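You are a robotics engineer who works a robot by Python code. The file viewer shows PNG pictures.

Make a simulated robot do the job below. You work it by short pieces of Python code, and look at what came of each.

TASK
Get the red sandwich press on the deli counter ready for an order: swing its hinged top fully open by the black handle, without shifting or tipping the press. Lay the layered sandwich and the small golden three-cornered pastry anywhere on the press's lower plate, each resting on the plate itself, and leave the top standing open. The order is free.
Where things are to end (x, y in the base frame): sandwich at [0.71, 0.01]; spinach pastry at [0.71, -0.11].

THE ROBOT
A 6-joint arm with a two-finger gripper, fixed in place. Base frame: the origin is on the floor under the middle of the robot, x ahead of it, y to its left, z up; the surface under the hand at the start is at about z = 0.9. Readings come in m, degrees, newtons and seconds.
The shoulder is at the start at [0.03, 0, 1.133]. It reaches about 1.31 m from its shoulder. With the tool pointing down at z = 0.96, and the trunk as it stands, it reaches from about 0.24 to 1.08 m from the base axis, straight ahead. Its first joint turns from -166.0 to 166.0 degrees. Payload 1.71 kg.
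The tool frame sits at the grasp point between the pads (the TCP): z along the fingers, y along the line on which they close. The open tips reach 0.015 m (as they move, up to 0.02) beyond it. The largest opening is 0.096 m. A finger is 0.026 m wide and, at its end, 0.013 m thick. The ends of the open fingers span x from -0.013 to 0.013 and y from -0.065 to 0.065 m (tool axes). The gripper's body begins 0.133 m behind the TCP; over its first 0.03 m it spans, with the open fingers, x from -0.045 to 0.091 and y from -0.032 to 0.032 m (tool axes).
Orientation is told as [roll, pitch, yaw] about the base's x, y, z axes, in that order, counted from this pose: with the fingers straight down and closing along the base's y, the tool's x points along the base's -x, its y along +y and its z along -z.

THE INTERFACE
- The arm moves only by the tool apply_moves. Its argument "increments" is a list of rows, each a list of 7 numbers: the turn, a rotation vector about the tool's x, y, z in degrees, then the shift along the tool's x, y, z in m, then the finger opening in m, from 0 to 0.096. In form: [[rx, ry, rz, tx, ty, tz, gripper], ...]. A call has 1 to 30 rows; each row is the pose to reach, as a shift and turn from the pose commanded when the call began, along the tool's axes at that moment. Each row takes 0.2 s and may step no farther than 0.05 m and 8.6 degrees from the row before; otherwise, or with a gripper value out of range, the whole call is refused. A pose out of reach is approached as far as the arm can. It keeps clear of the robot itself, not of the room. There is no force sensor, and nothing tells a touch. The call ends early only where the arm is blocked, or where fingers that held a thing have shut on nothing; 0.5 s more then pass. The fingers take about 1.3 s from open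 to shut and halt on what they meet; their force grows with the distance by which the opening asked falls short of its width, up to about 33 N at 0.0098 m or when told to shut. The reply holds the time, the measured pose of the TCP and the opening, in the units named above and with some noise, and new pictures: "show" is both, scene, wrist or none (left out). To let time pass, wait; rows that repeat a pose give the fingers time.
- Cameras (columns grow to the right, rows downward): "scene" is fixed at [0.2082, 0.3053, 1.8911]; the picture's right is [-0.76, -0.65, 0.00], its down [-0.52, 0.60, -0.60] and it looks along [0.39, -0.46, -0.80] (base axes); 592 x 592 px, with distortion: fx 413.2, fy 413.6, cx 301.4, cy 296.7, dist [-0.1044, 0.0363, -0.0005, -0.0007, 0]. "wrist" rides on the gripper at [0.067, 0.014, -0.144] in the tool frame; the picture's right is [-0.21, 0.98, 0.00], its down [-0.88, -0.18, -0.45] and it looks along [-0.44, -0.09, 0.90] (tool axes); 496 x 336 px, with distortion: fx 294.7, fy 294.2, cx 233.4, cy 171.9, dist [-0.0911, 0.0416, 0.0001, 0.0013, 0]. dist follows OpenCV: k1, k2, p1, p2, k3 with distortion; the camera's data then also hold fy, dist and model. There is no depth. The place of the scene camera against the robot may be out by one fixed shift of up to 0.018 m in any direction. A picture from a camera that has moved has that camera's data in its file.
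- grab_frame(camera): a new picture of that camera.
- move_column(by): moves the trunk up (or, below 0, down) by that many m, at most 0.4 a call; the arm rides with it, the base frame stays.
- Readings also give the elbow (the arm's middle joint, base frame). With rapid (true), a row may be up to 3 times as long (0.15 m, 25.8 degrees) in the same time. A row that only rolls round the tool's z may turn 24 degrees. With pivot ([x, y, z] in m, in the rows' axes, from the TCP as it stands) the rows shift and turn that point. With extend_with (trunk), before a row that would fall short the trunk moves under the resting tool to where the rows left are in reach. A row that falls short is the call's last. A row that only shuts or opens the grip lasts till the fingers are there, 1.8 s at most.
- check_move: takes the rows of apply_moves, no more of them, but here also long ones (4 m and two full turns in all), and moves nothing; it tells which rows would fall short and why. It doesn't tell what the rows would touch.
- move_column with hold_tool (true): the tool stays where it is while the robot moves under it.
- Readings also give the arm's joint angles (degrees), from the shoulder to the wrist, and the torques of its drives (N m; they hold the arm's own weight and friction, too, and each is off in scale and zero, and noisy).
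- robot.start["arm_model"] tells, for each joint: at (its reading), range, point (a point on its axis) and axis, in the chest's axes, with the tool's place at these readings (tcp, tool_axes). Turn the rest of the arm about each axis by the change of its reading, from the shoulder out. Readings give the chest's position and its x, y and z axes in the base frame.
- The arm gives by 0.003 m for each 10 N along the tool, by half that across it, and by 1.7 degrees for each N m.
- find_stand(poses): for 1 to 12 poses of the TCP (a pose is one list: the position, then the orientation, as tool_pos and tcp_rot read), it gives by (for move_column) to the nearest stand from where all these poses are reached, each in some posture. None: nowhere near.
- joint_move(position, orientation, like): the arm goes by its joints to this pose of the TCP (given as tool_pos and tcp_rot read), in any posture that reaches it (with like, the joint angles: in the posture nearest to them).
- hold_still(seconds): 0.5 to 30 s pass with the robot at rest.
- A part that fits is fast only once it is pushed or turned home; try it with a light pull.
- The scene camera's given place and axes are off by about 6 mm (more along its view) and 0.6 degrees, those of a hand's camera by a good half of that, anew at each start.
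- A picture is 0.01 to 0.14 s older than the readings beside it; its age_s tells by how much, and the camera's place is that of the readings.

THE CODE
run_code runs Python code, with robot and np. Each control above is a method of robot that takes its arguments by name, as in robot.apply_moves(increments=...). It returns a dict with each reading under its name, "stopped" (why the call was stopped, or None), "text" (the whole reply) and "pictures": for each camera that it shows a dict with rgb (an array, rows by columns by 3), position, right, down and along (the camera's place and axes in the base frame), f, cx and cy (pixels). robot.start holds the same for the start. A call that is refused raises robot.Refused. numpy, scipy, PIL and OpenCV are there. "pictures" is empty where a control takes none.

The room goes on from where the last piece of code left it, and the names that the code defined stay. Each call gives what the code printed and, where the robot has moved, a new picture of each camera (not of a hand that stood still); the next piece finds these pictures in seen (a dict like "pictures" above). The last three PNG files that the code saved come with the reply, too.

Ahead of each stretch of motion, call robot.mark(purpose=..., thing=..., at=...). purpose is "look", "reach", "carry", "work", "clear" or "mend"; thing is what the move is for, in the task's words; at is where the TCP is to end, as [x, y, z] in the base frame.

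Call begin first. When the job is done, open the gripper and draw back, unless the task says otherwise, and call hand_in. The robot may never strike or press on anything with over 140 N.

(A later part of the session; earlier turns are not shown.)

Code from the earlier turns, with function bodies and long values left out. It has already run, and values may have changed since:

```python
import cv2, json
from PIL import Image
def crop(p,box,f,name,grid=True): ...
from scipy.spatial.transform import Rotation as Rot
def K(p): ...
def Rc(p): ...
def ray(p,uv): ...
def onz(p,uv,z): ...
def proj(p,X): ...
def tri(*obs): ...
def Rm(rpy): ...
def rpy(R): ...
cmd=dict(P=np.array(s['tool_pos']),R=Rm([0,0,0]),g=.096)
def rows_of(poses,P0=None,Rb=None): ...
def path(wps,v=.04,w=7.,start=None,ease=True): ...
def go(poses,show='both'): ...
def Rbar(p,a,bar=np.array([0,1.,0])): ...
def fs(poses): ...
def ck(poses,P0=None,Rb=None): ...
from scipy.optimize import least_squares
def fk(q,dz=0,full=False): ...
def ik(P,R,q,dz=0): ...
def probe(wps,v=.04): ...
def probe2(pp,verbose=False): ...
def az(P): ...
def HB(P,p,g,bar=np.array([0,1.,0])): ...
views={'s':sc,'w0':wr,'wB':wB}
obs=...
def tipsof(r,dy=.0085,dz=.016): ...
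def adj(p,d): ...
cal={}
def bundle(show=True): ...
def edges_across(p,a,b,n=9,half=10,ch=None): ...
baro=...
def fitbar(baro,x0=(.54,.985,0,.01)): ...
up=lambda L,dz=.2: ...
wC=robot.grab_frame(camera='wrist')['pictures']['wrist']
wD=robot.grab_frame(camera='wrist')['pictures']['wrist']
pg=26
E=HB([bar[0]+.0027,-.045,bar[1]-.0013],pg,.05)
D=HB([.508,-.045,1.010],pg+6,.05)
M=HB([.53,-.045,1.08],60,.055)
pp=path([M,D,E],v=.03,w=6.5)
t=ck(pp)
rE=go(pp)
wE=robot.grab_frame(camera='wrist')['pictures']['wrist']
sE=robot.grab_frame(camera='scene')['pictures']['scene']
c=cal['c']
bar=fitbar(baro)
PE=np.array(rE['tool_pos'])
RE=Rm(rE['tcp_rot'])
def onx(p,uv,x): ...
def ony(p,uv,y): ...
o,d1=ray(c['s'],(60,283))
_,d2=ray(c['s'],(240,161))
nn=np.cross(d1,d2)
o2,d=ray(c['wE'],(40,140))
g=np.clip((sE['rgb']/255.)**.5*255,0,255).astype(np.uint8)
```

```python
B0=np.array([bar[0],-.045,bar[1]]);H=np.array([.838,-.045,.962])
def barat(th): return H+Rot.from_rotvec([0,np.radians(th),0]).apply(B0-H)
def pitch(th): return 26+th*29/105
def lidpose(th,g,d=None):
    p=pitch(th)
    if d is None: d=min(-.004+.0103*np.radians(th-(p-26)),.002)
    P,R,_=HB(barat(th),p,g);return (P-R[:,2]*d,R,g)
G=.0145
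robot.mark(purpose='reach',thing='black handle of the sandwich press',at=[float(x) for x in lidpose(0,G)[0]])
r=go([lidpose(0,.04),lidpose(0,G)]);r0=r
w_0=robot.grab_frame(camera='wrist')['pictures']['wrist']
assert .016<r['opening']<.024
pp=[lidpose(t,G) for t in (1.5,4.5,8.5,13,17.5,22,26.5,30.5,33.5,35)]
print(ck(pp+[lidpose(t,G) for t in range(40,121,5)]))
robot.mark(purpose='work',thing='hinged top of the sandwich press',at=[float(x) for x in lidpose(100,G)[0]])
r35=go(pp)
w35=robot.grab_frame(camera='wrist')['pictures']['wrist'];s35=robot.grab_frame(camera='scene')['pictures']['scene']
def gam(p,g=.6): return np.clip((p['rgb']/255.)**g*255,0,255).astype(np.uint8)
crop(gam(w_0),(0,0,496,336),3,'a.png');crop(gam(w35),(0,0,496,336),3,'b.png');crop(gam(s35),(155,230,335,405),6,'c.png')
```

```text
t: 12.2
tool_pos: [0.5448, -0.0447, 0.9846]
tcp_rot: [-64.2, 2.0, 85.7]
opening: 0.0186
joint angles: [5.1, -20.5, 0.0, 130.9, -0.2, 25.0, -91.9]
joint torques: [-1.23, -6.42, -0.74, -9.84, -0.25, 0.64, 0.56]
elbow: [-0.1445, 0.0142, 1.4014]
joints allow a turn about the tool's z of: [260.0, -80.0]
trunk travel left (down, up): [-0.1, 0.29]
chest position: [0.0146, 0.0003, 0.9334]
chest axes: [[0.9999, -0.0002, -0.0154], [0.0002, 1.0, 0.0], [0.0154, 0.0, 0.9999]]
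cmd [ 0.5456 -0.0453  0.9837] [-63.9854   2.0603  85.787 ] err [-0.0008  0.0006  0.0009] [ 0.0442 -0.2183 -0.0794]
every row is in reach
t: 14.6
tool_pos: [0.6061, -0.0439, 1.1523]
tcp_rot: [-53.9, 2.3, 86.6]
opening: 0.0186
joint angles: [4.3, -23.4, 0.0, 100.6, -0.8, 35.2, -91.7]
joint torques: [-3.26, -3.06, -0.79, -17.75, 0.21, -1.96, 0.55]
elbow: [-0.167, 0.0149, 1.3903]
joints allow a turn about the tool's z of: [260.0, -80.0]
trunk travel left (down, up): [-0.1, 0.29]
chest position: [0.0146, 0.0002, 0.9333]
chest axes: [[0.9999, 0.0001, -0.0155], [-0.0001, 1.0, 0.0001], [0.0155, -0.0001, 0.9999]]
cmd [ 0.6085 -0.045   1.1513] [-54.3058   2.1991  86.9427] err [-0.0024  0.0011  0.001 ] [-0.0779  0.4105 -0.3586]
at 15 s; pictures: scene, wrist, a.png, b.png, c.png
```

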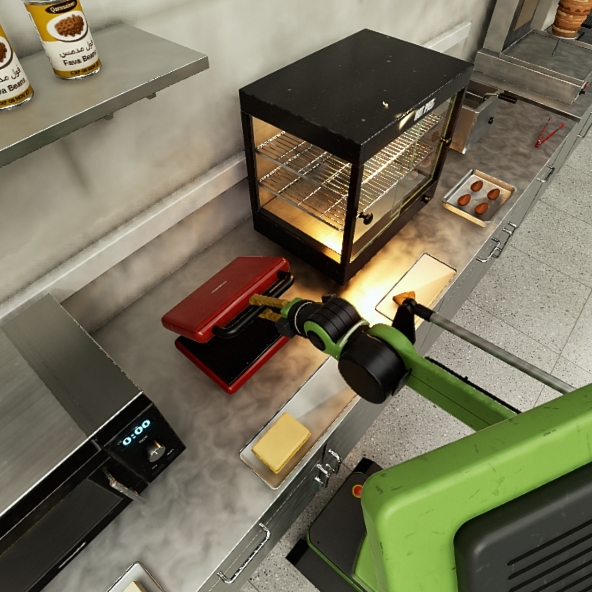

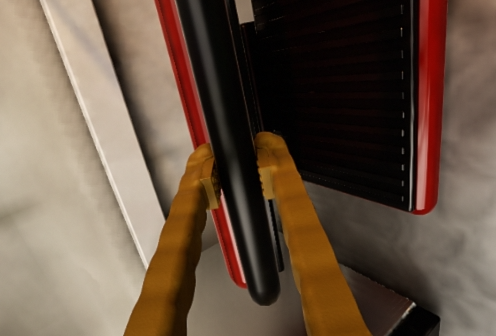

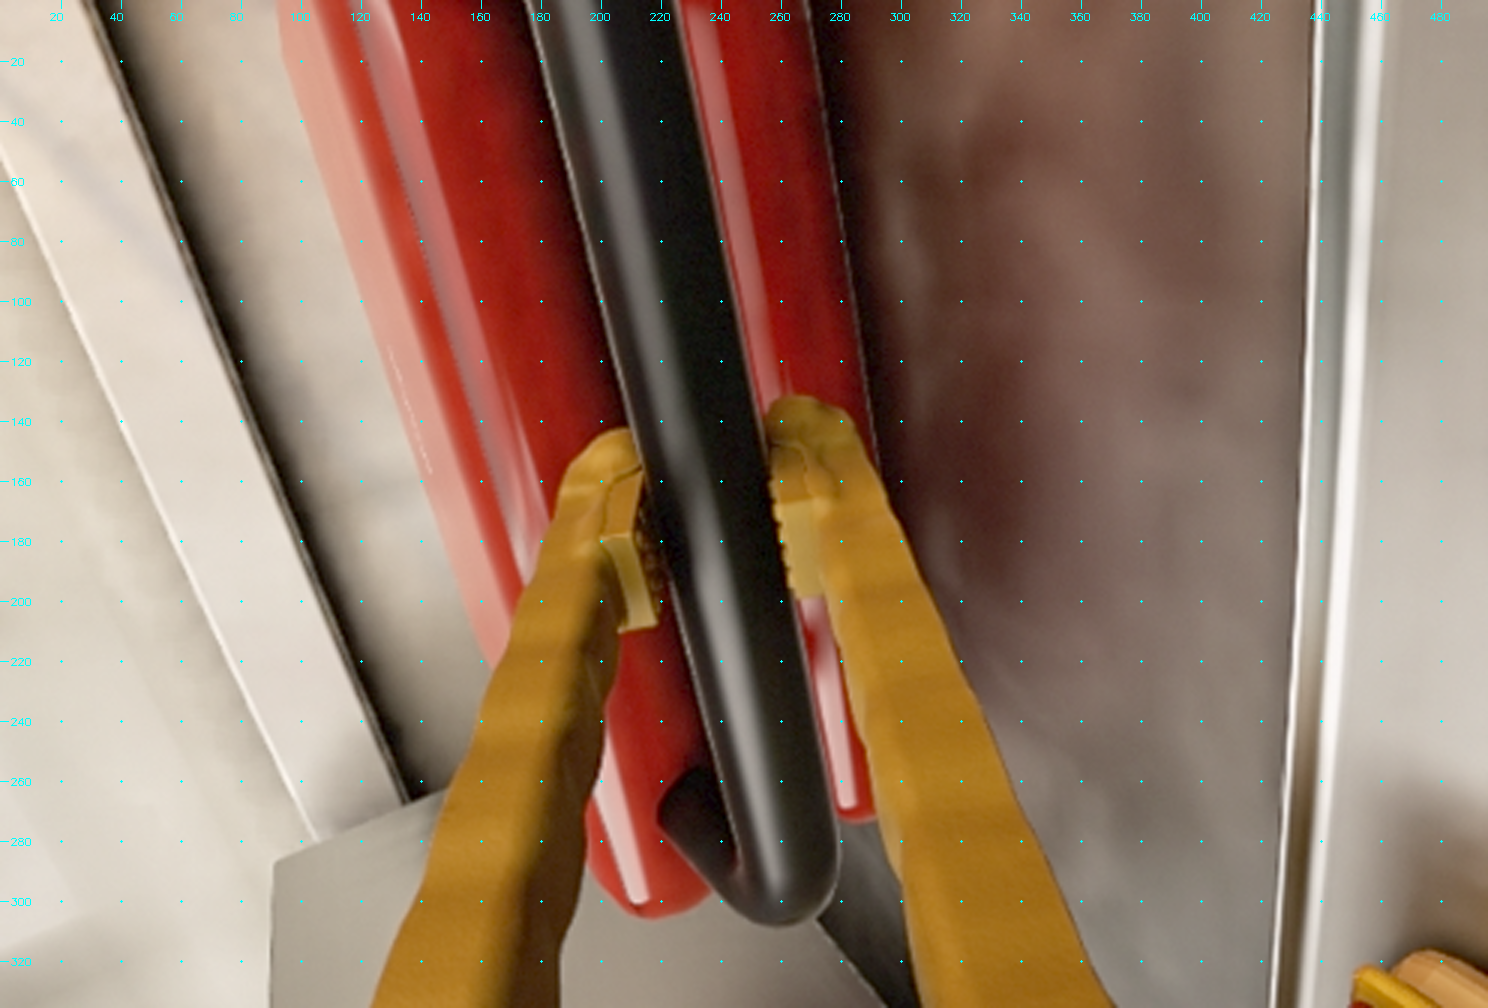

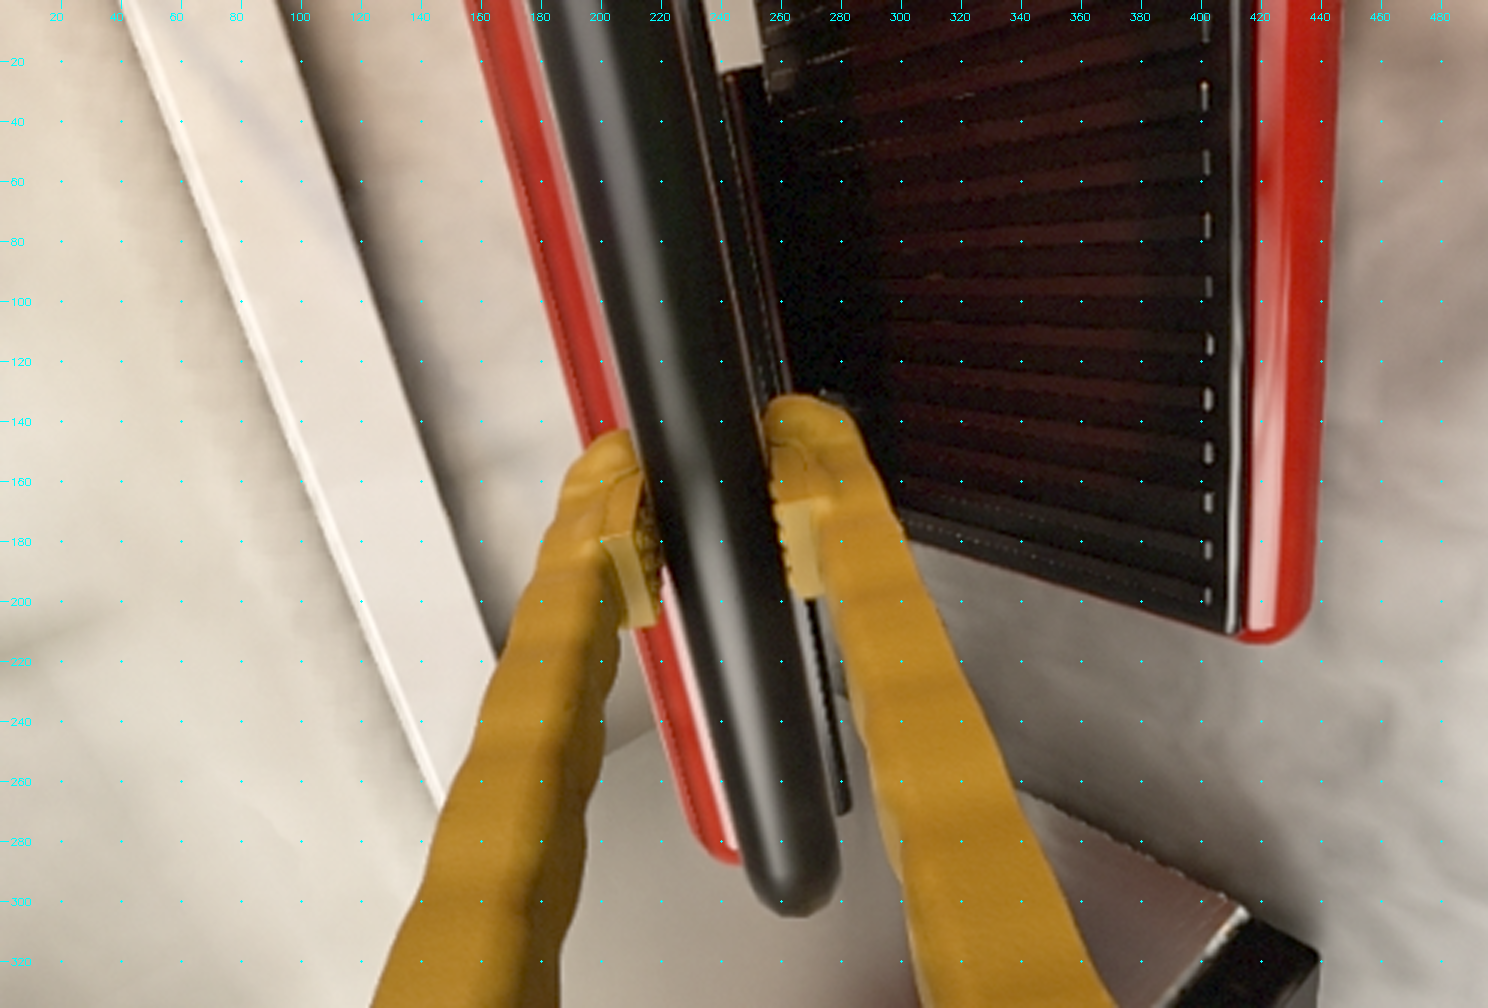

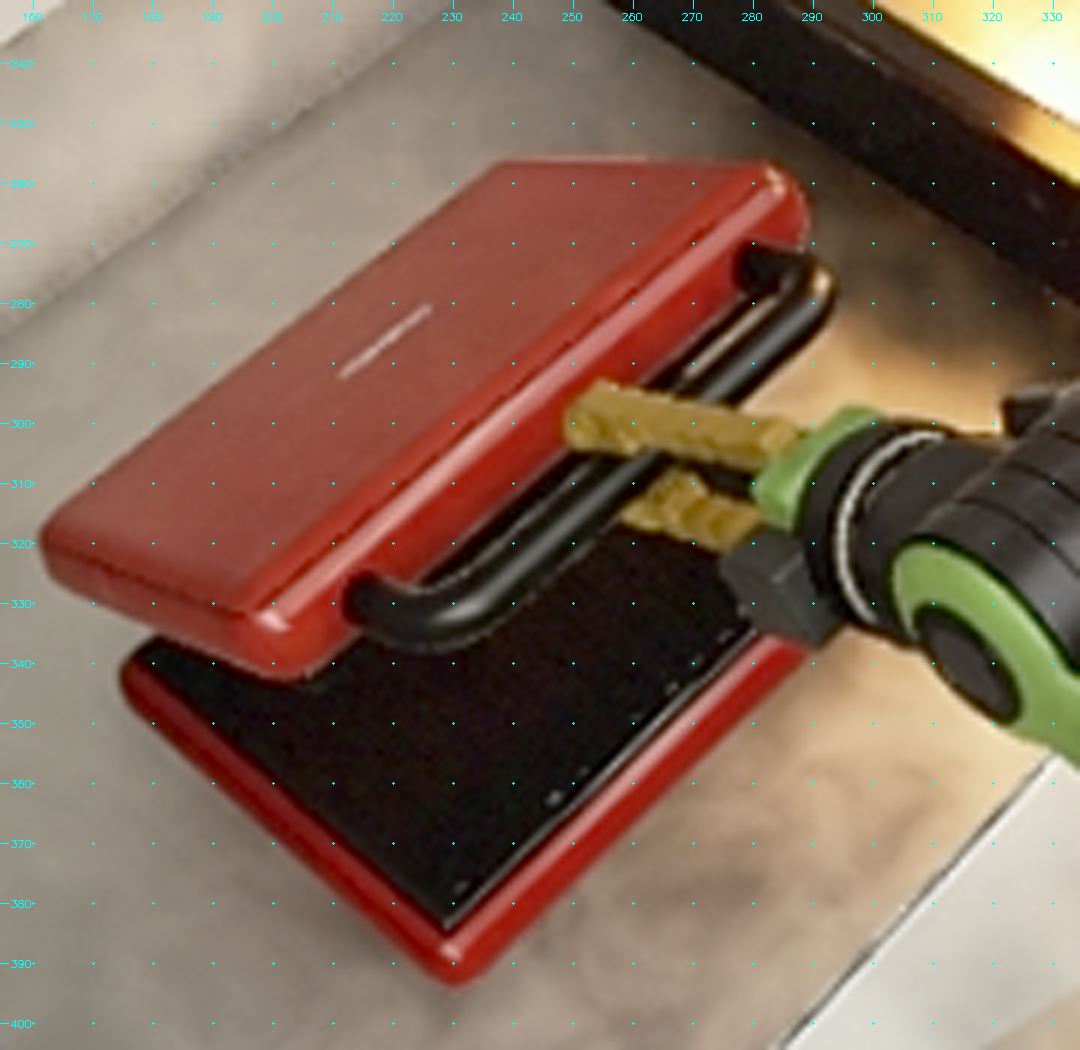

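```python
def barpos(w,r,end):
    cw=adj(w,cal['w']);P=np.array(r['tool_pos']);R=Rm(r['tcp_rot'])
    return cw,P,R
cw0,P_,R_=barpos(w_0,r0,None)
# handle model: bar with bends and legs; compare silhouettes
def handle_pts(th,Hh):
    rb=.026;yl=-.048+.1025;yr=-.048-.1025;L=[]
    for y in np.linspace(yr+rb,yl-rb,30): L.append([B0[0],y,B0[2]])
    for a in np.linspace(0,np.pi/2,14):
        L+= [[B0[0]+rb-rb*np.cos(a),yl-rb+rb*np.sin(a),B0[2]],[B0[0]+rb-rb*np.cos(a),yr+rb-rb*np.sin(a),B0[2]]]
    for x in np.linspace(B0[0]+rb,.598,8): L+=[[x,yl,B0[2]],[x,yr,B0[2]]]
    return Hh+Rot.from_rotvec([0,np.radians(th),0]).apply(np.array(L)-Hh)
sph=Rot.random(400,random_state=0).apply([0,0,1])*.0103
def vmax(cw,th,Hh):
    X=handle_pts(th,Hh);X=X[X[:,1]>0];return proj(cw,(X[:,None]+sph[None]).reshape(-1,3))[:,1].max()
cw35=adj(w35,cal['w'])
print(vmax(cw0,0,H),'seen 308.2')
for hz in (.95,.956,.962,.968,.974):
    Hh=np.array([.838,-.045,hz]);print(hz,vmax(cw35,35,Hh),'seen 305')
Lg0=cal['X']['logo'];Lg1=ony(c['s'],(218.7,286.5),Lg0[1]);Lg0s=ony(c['s'],(236.3,312.5),Lg0[1]);print(Lg0,Lg0s,Lg1)
P35=np.array(r35['tool_pos']);R35=Rm(r35['tcp_rot'])
for d in (-.003,-.001,.001):
    B1=P35+R35[:,2]*d
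    def f(x):
        Hh=np.array([x[0],0,x[1]]);Rr=Rot.from_rotvec([0,np.radians(x[2]),0])
        return np.r_[(Hh+Rr.apply(B0-Hh)-B1)[[0,2]]/.001,(proj(c['s'],Hh+Rr.apply(Lg0s-Hh))[0]-(218.7,286.5))/.3]
    o=least_squares(f,[.838,.962,35]);print(d,B1,o.x,o.fun)
print('plate corner',tri((c['s'],(229,384.5)),(cw35,(412,211))))
print('hinge block seen',onx(cw35,(247,22),.825),onx(cw35,(254,21),.825),onx(cw35,(240,24),.825))
crop(gam(w35,.45),(215,0,325,150),7,'a.png')
```

```text
308.5646728612517 seen 308.2
0.95 293.36085567877126 seen 305
0.956 296.85800272997943 seen 305
0.962 300.46395091625806 seen 305
0.968 304.18377930807793 seen 305
0.974 308.02291355728744 seen 305
[ 0.7077 -0.0488  1.0216] [ 0.7079 -0.0488  1.0217] [ 0.7601 -0.0488  1.0853]
-0.003 [ 0.6037 -0.0437  1.1541] [ 0.8329  0.9743 35.9287] [ 0.2317 -0.1011  0.4271 -0.2246]
-0.001 [ 0.6053 -0.0438  1.1529] [ 0.831   0.9722 36.0521] [-0.1515  0.0665 -0.2804  0.1479]
0.001 [ 0.6069 -0.044   1.1517] [ 0.8291  0.9702 36.1773] [-0.5304  0.2343 -0.9862  0.5219]
plate corner (array([0.608 , 0.0848, 0.9511]), [0.0002, 0.0002])
hinge block seen [ 0.825  -0.1391  0.9525] [ 0.825  -0.139   0.9401] [ 0.825  -0.138   0.9648]
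at 15 s; pictures: a.png
```

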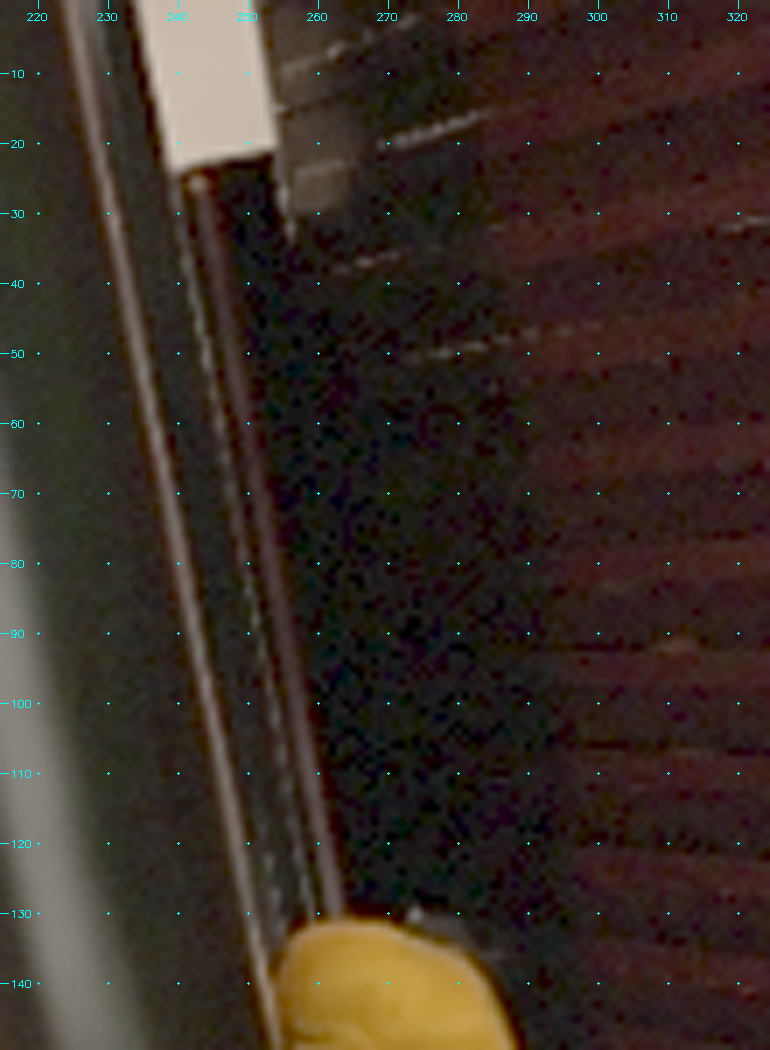

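```python
H=np.array([.832,-.045,.9715])
print(lidpose(36,G)[0],cmd['P'])
pp=[lidpose(t,G) for t in (38,41.5,46,51,56,61,66,70.5,75,78.3,80)]
t=ck(pp);assert t.startswith('every'),t
r80=go(pp)
w80=robot.grab_frame(camera='wrist')['pictures']['wrist'];s80=robot.grab_frame(camera='scene')['pictures']['scene']
crop(gam(w80),(0,0,496,336),3,'b.png');crop(gam(s80),(115,190,335,405),5,'c.png')
```

```text
[ 0.605  -0.045   1.1536] [ 0.6085 -0.045   1.1513]
t: 17.2
tool_pos: [0.7915, -0.0446, 1.2641]
tcp_rot: [-41.6, 1.9, 88.4]
opening: 0.0186
joint angles: [3.4, 1.6, 0.0, 86.2, -0.3, 47.5, -92.3]
joint torques: [-2.29, -20.26, -1.16, -12.19, 0.03, 0.1, 0.38]
elbow: [0.0467, 0.0008, 1.4327]
joints allow a turn about the tool's z of: [260.0, -80.0]
trunk travel left (down, up): [-0.1, 0.29]
chest position: [0.0144, 0.0003, 0.9334]
chest axes: [[0.9999, 0.0001, -0.0152], [-0.0001, 1.0, 0.0], [0.0152, 0.0, 0.9999]]
cmd [ 0.794  -0.0449  1.261 ] [-41.8767   1.746   88.4353] err [-0.0025  0.0003  0.0031] [-0.1463  0.2807 -0.0441]
at 17 s; pictures: scene, wrist, b.png, c.png
```

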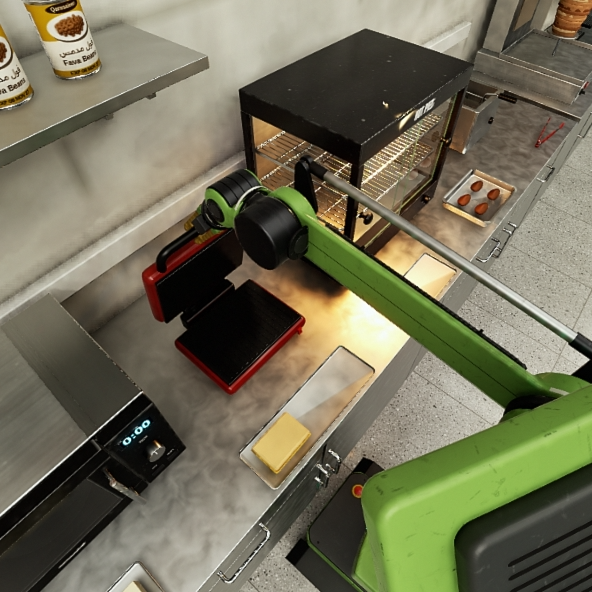

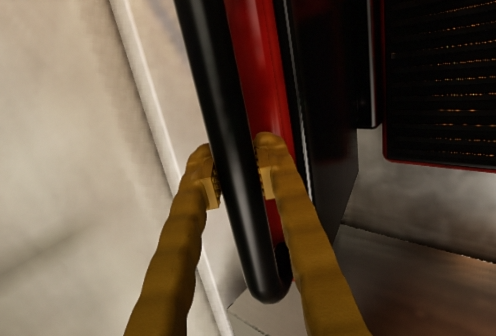

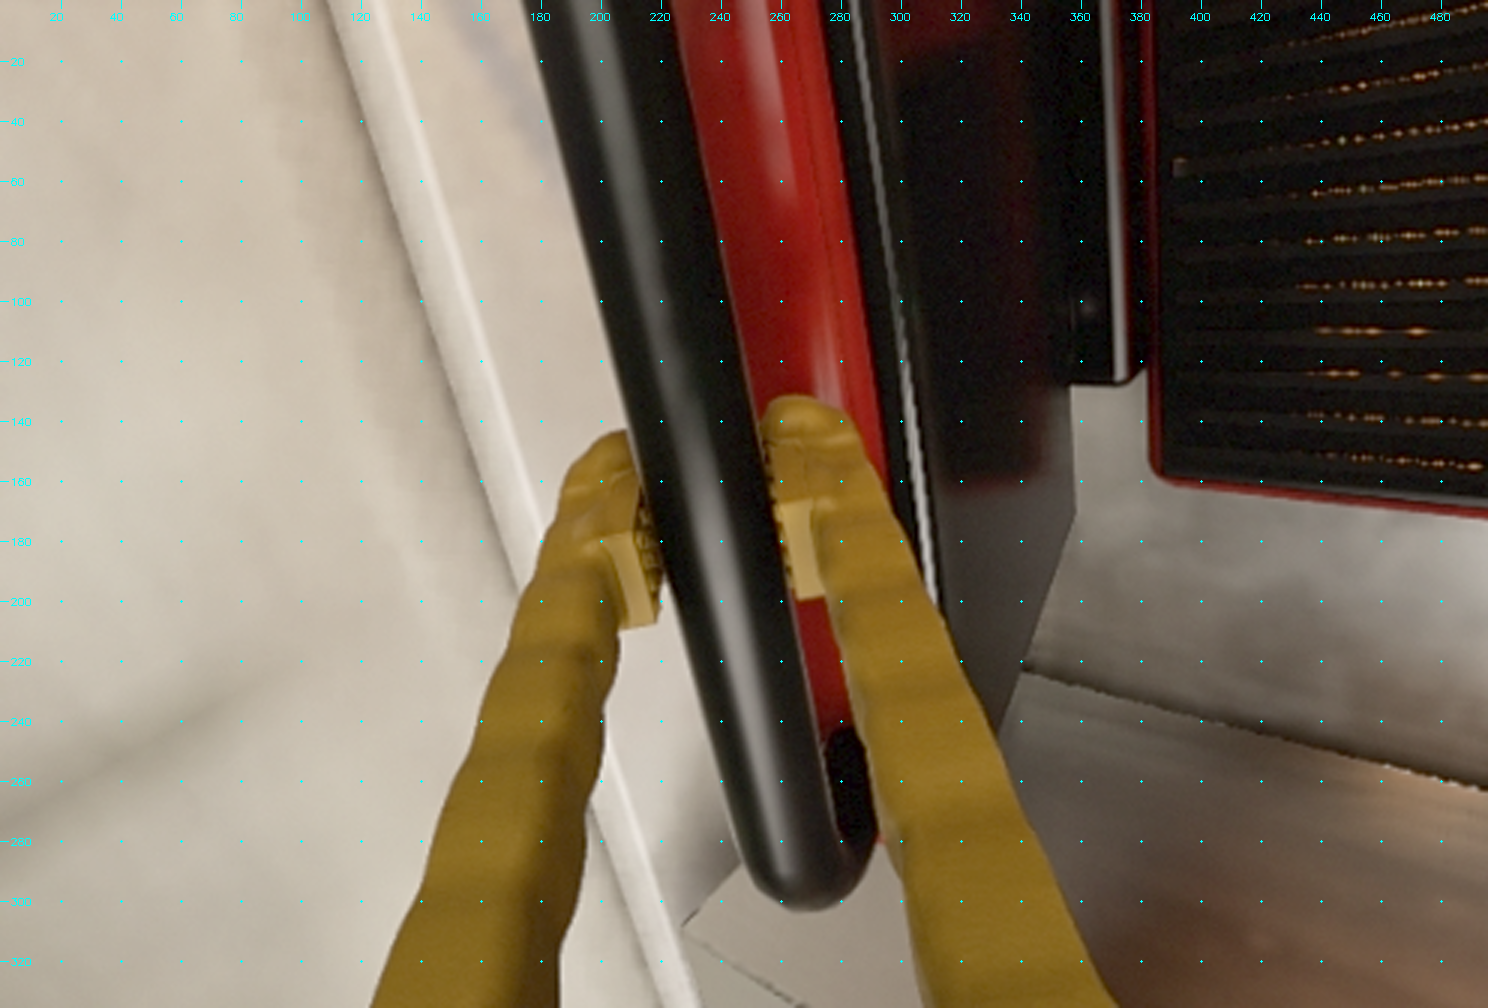

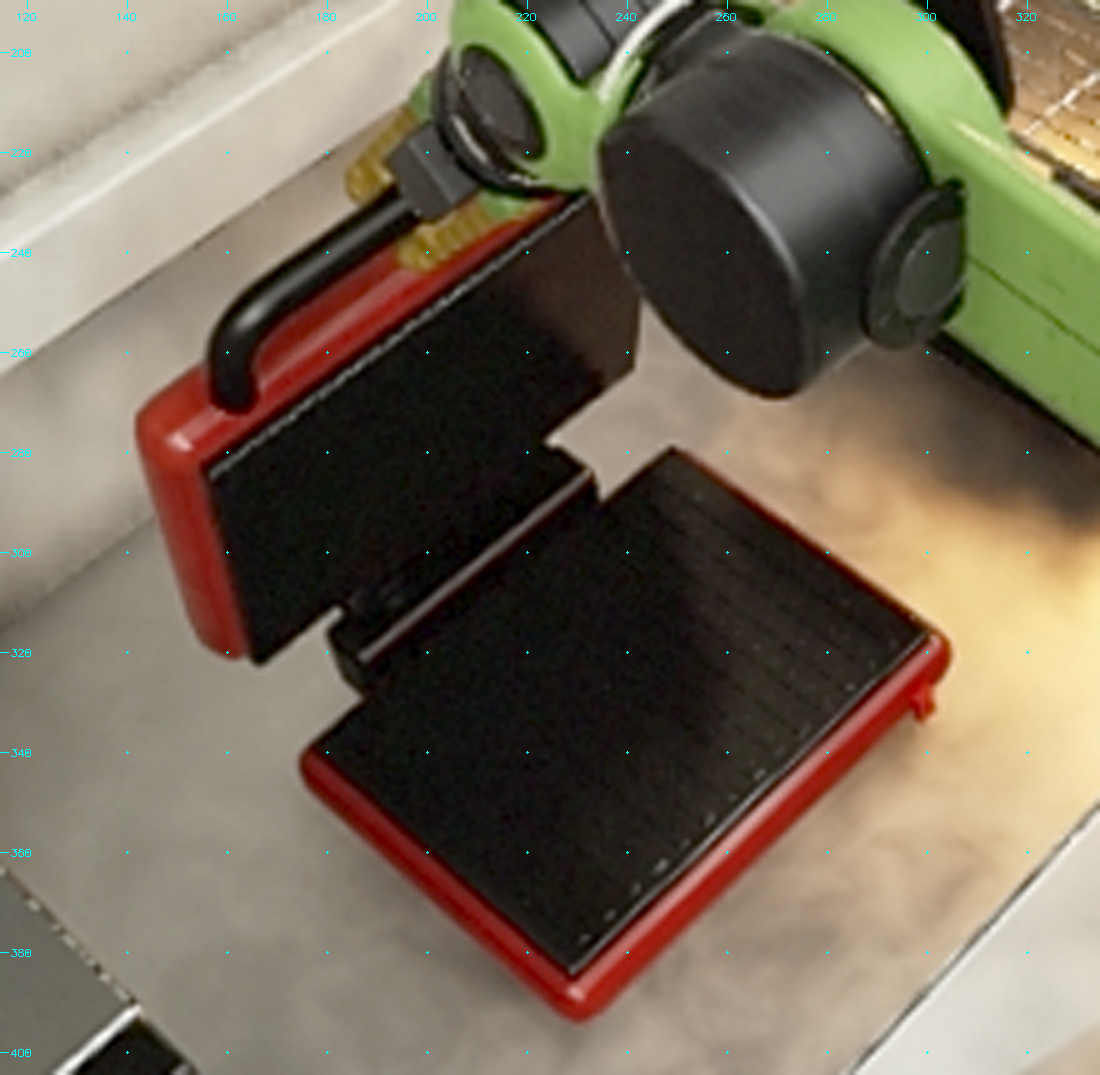

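```python
cw80=adj(w80,cal['w']);P80=np.array(r80['tool_pos']);R80=Rm(r80['tcp_rot'])
off=vmax(cw0,0,H)-308.2
def f(x):
    Hh=np.array([x[0],-.045,x[1]]);rot=lambda X,t:Hh+Rot.from_rotvec([0,np.radians(t),0]).apply(X-Hh)
    return np.r_[(rot(B0,x[2])-P35)@R35[:,1]/.0007,(rot(B0,x[3])-P80)@R80[:,1]/.0007,(vmax(cw35,x[2],Hh)-off-305)/1.,(vmax(cw80,x[3],Hh)-off-303.3)/1.,(proj(c['s'],rot(Lg0s,x[2]))[0]-(218.7,286.5))/.4]
o=least_squares(f,[.835,.97,36,80],diff_step=1e-4);print(o.x,o.fun)
H=np.array([o.x[0],-.045,o.x[1]]);th=o.x[3]
print('d',R80.T@(barat(th)-P80))
im=cv2.resize(gam(s80)[190:405,115:335],None,fx=5,fy=5,interpolation=cv2.INTER_CUBIC)
for u,v in np.r_[proj(c['s'],handle_pts(th,H)),proj(c['s'],[[H[0],y,H[2]] for y in np.linspace(-.137,.04,10)])]: cv2.circle(im,(int((u-115+.5)*5),int((v-190+.5)*5)),2,(0,255,0),-1)
Image.fromarray(im).save('a.png')
for uv in [(229,384.5),(300,316.5),(249,279.3),(177.5,339)]: print('plate',onz(c['s'],uv,.951))
print(tri((c['s'],(177.5,339)),(cw80,(387,158))), tri((c['s'],(187.5,321.5)),(cw80,(373,126))))
crop(gam(w80,.4),(320,60,496,200),6,'b.png')
```

```text
[ 0.8426  0.9723 34.6064 76.9549] [ 1.1196  0.402   2.8296 -1.1415 -0.3911 -2.4941]
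d [ 0.0006  0.0003 -0.0056]
plate [0.6078 0.0848 0.951 ]
plate [ 0.6083 -0.183   0.951 ]
plate [ 0.807  -0.1842  0.951 ]
plate [0.8059 0.0854 0.951 ]
(array([0.8064, 0.0863, 0.9529]), [0.0016, 0.0016]) (array([0.822 , 0.0354, 0.9632]), [0.0013, 0.0013])
at 17 s; pictures: a.png, b.png
```

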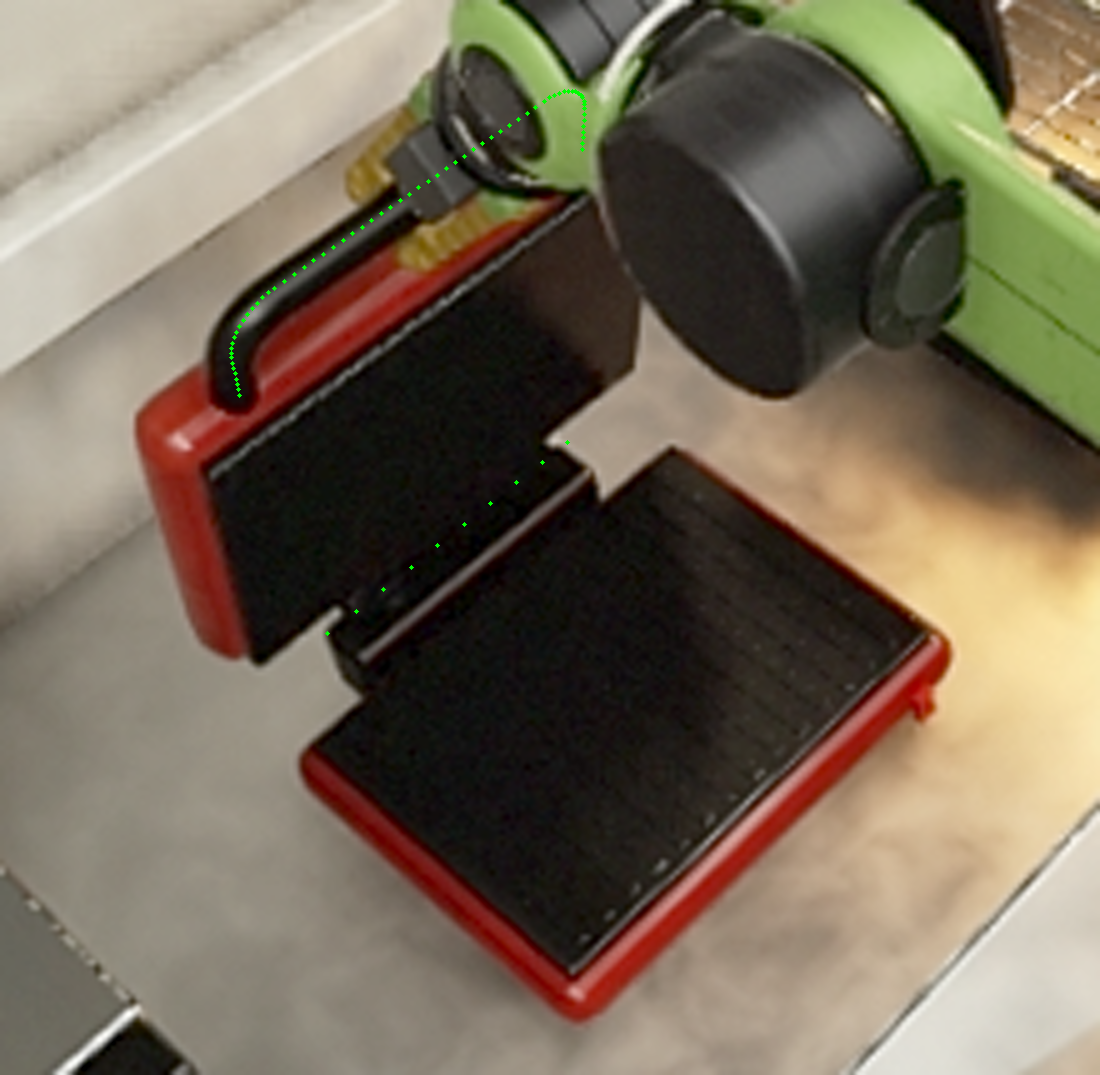

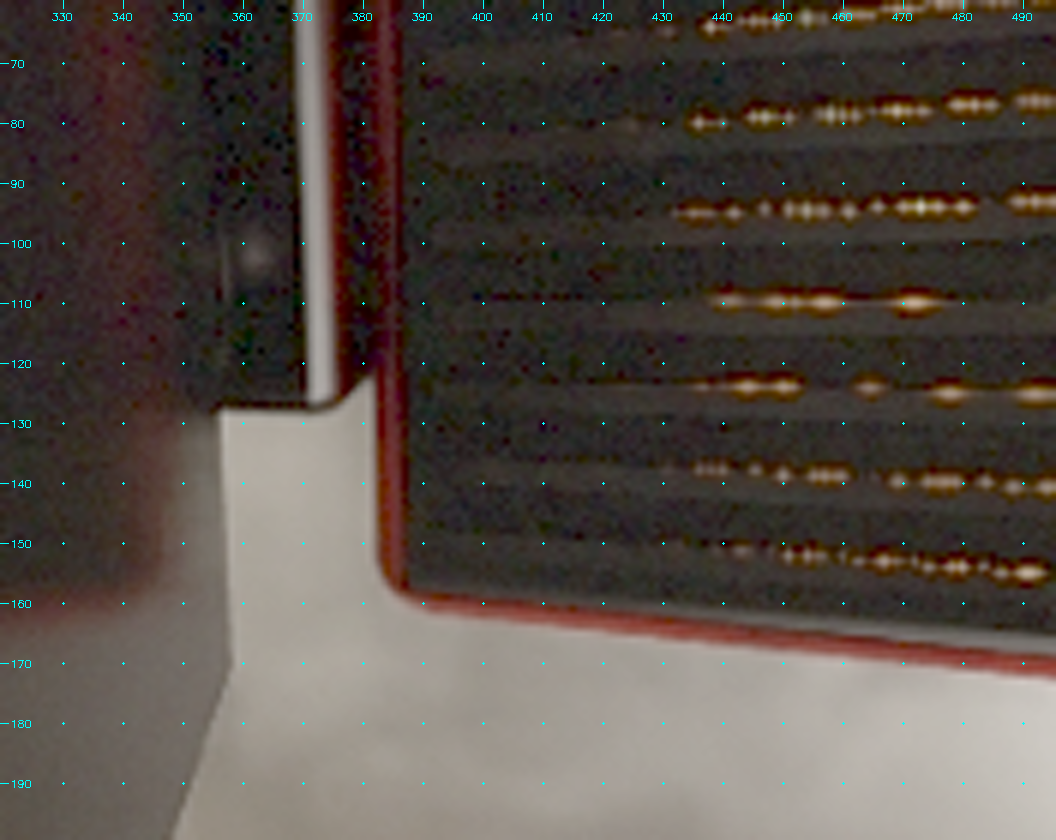

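```python
H=np.array([.837,-.045,.971])
def angle_of(X): 
    a=B0-H;b=X-H;return np.degrees(np.arctan2(b[2],-b[0])-np.arctan2(a[2],-a[0]))
print(angle_of(P80),lidpose(angle_of(P80),G,0.001)[0],P80)
def cage(th,g,gs=None,d=.001):
    gs=g if gs is None else gs
    P,R,_=lidpose(th,g,d);return (P+R[:,1]*max(gs-.0205,0)/2,R,g)
pp=[cage(80.5,G),cage(83,G),cage(86,.0205,G),cage(88.5,.026,.0205),cage(91,.031,.026),cage(93,.036,.031),cage(94.5,.036),cage(95,.036)]
for q in pp: print(q[0],q[2])
t=ck(pp);assert t.startswith('every'),t
r95=go(pp)
w95=robot.grab_frame(camera='wrist')['pictures']['wrist'];s95=robot.grab_frame(camera='scene')['pictures']['scene']
crop(gam(w95),(0,0,496,336),3,'b.png');crop(gam(s95),(105,170,335,405),5,'c.png')
```

```text
78.37336605642794 [ 0.791  -0.045   1.2636] [ 0.7915 -0.0446  1.2641]
[ 0.8019 -0.045   1.2651] 0.0145
[ 0.8147 -0.045   1.2663] 0.0145
[ 0.8302 -0.045   1.267 ] 0.0205
[ 0.8431 -0.045   1.267 ] 0.026
[ 0.8538 -0.045   1.2647] 0.031
[ 0.8621 -0.045   1.2624] 0.036
[ 0.8678 -0.045   1.26  ] 0.036
[ 0.8704 -0.045   1.2596] 0.036
t: 19.3
tool_pos: [0.8708, -0.0438, 1.2603]
tcp_rot: [-37.8, 1.5, 88.9]
opening: 0.0361
joint angles: [3.1, 12.3, 0.0, 83.8, 0.1, 51.4, -92.5]
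joint torques: [-1.27, -26.43, -1.03, -15.02, -0.08, -0.12, 0.45]
elbow: [0.1368, -0.0068, 1.4206]
joints allow a turn about the tool's z of: [260.0, -80.0]
trunk travel left (down, up): [-0.1, 0.29]
chest position: [0.0148, 0.0003, 0.9334]
chest axes: [[0.9999, 0.0001, -0.0157], [-0.0001, 1.0, 0.0], [0.0157, 0.0, 0.9999]]
cmd [ 0.8704 -0.045   1.2596] [-37.7366   1.5367  88.8111] err [0.0004 0.0012 0.0007] [ 0.0354 -0.0641  0.0906]
at 19 s; pictures: scene, wrist, b.png, c.png
```

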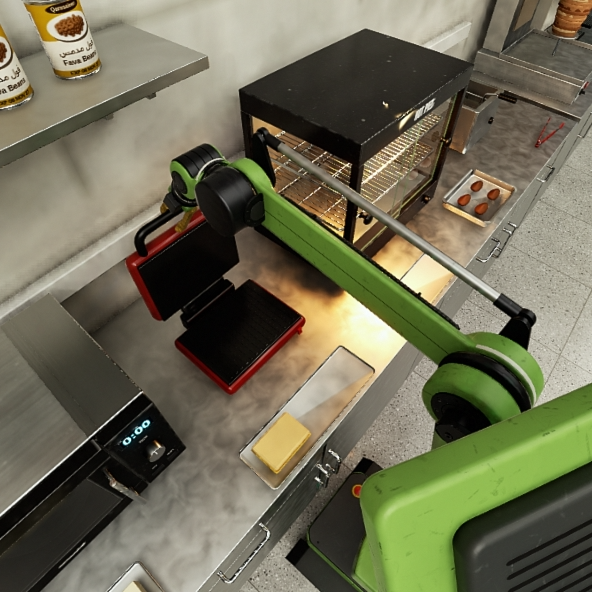

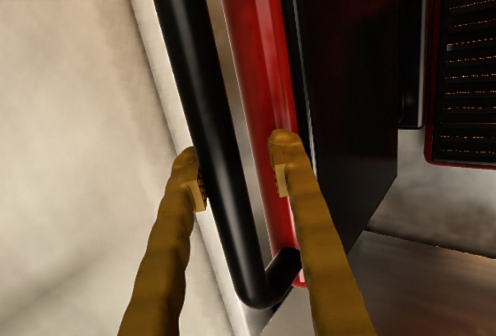

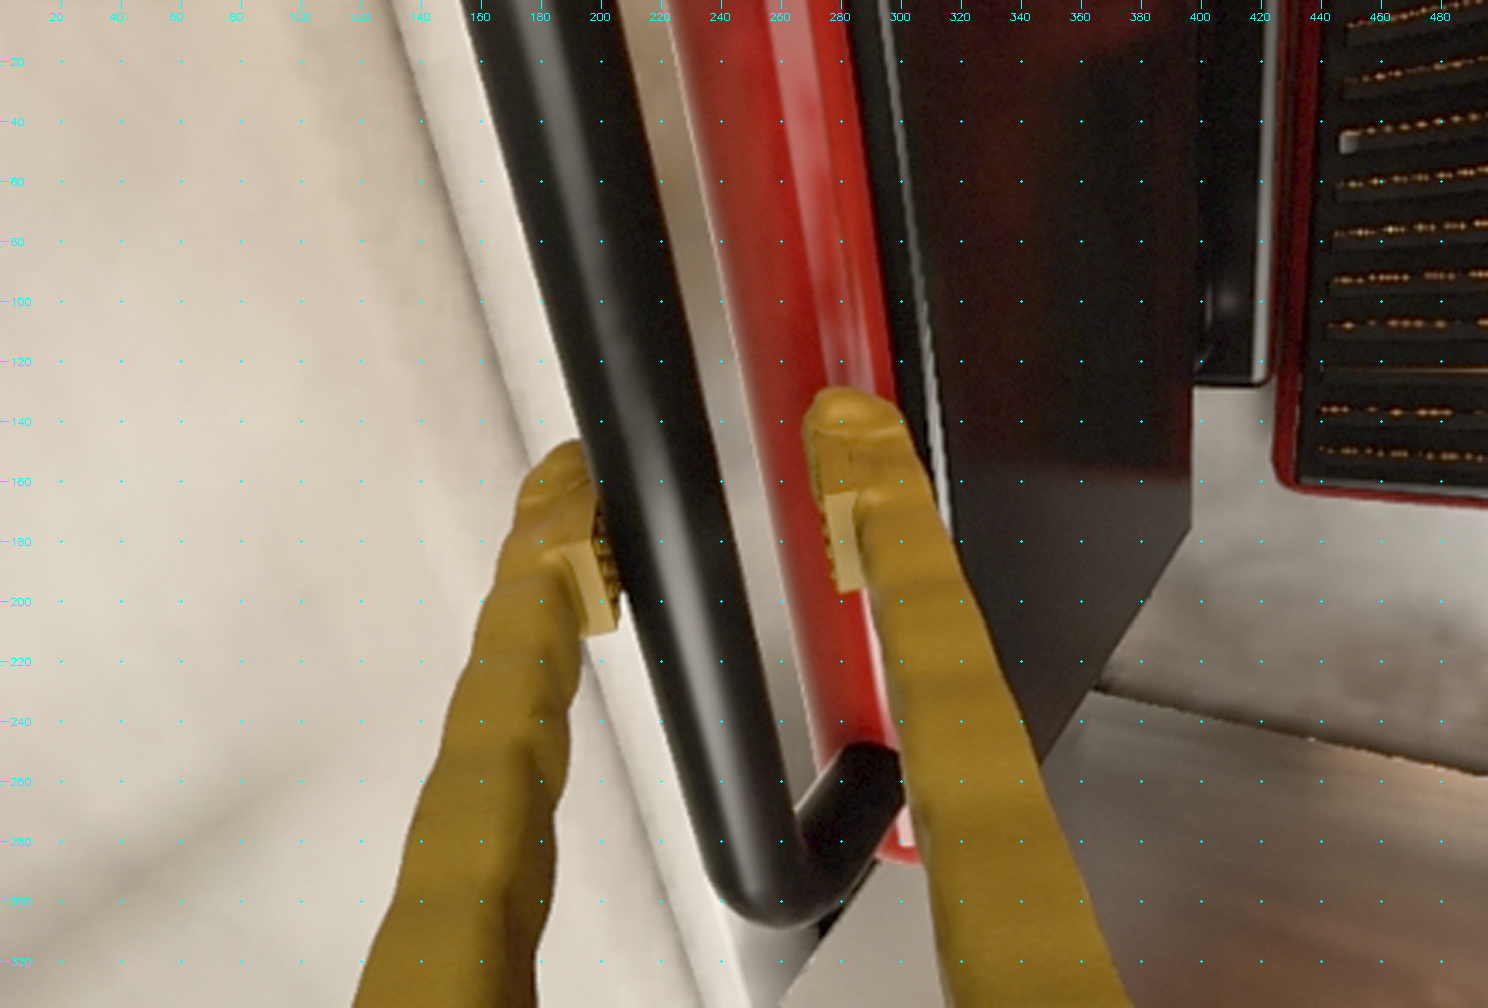

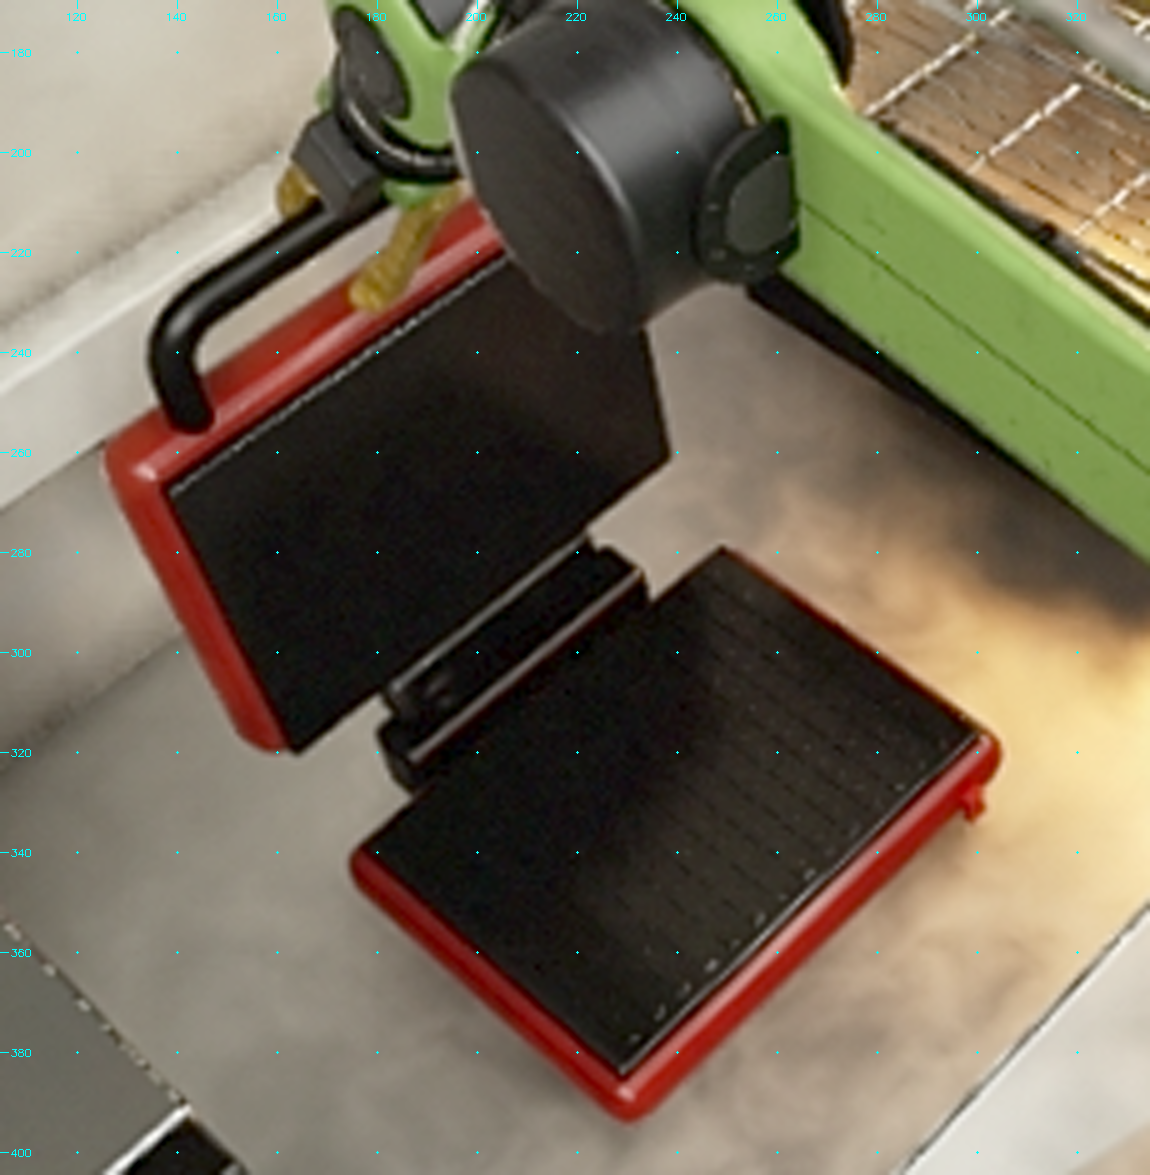

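```python
def pitch(th): return 26+th*29/105 if th<=95 else 26+95*29/105+(th-95)*.5
def gapinfo(w,r):
    cw=adj(w,cal['w']);P=np.array(r['tool_pos']);R=Rm(r['tcp_rot']);g=w['rgb'].astype(float).max(2);ths=[]
    for v in (20,50,80):
        row=g[v];u=100+np.argmax(row[100:]<50)-.5
        o,d=ray(cw,(u,v));n=np.cross(d,[0,1,0]);n/=np.linalg.norm(n);n*=np.sign(n@R[:,1])
        ths.append(least_squares(lambda t:[(barat(t[0])-o)@n-.0103],[95]).x[0])
    th=np.mean(ths);b=R.T@(barat(th)-P)
    print('lid angle',np.round(ths,2),'bar in tool',b,'gap far',round(b[1]-.0103+r['opening']/2,4),'gap near',round(r['opening']/2-b[1]-.0103,4));return th
gapinfo(w95,r95)
pp=[cage(95.8,.039,.036,.003),cage(97.3,.042,.039,.003),cage(98.9,.042,d=.003),cage(100.3,.042,d=.003),cage(101,.042,d=.003)]
t=ck(pp);assert t.startswith('every'),t
r101=go(pp)
w101=robot.grab_frame(camera='wrist')['pictures']['wrist'];s101=robot.grab_frame(camera='scene')['pictures']['scene']
gapinfo(w101,r101)
crop(gam(w101),(0,0,496,336),3,'b.png')
```

```text
lid angle [95.31 95.33 95.37] bar in tool [ 0.0011 -0.0082  0.0025] gap far -0.0005 gap near 0.016
t: 20.6
tool_pos: [0.8953, -0.0433, 1.2565]
tcp_rot: [-35.0, 1.3, 88.8]
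opening: 0.0427
joint angles: [2.9, 16.7, 0.0, 82.2, -0.1, 54.1, -92.1]
joint torques: [-2.72, -29.39, -0.82, -14.44, -0.04, 0.3, 0.5]
elbow: [0.1742, -0.0068, 1.4093]
joints allow a turn about the tool's z of: [260.0, -80.0]
trunk travel left (down, up): [-0.1, 0.29]
chest position: [0.0148, 0.0002, 0.9334]
chest axes: [[0.9999, 0.0001, -0.0157], [-0.0001, 1.0, 0.0001], [0.0157, -0.0001, 0.9999]]
cmd [ 0.8969 -0.0449  1.2541] [-34.7371   1.4371  89.0037] err [-0.0016  0.0016  0.0024] [ 0.132  -0.2654 -0.1975]
lid angle [101.96 102.05 101.95] bar in tool [ 0.0013 -0.014   0.0098] gap far -0.003 gap near 0.0251
at 21 s; pictures: scene, wrist, b.png
```

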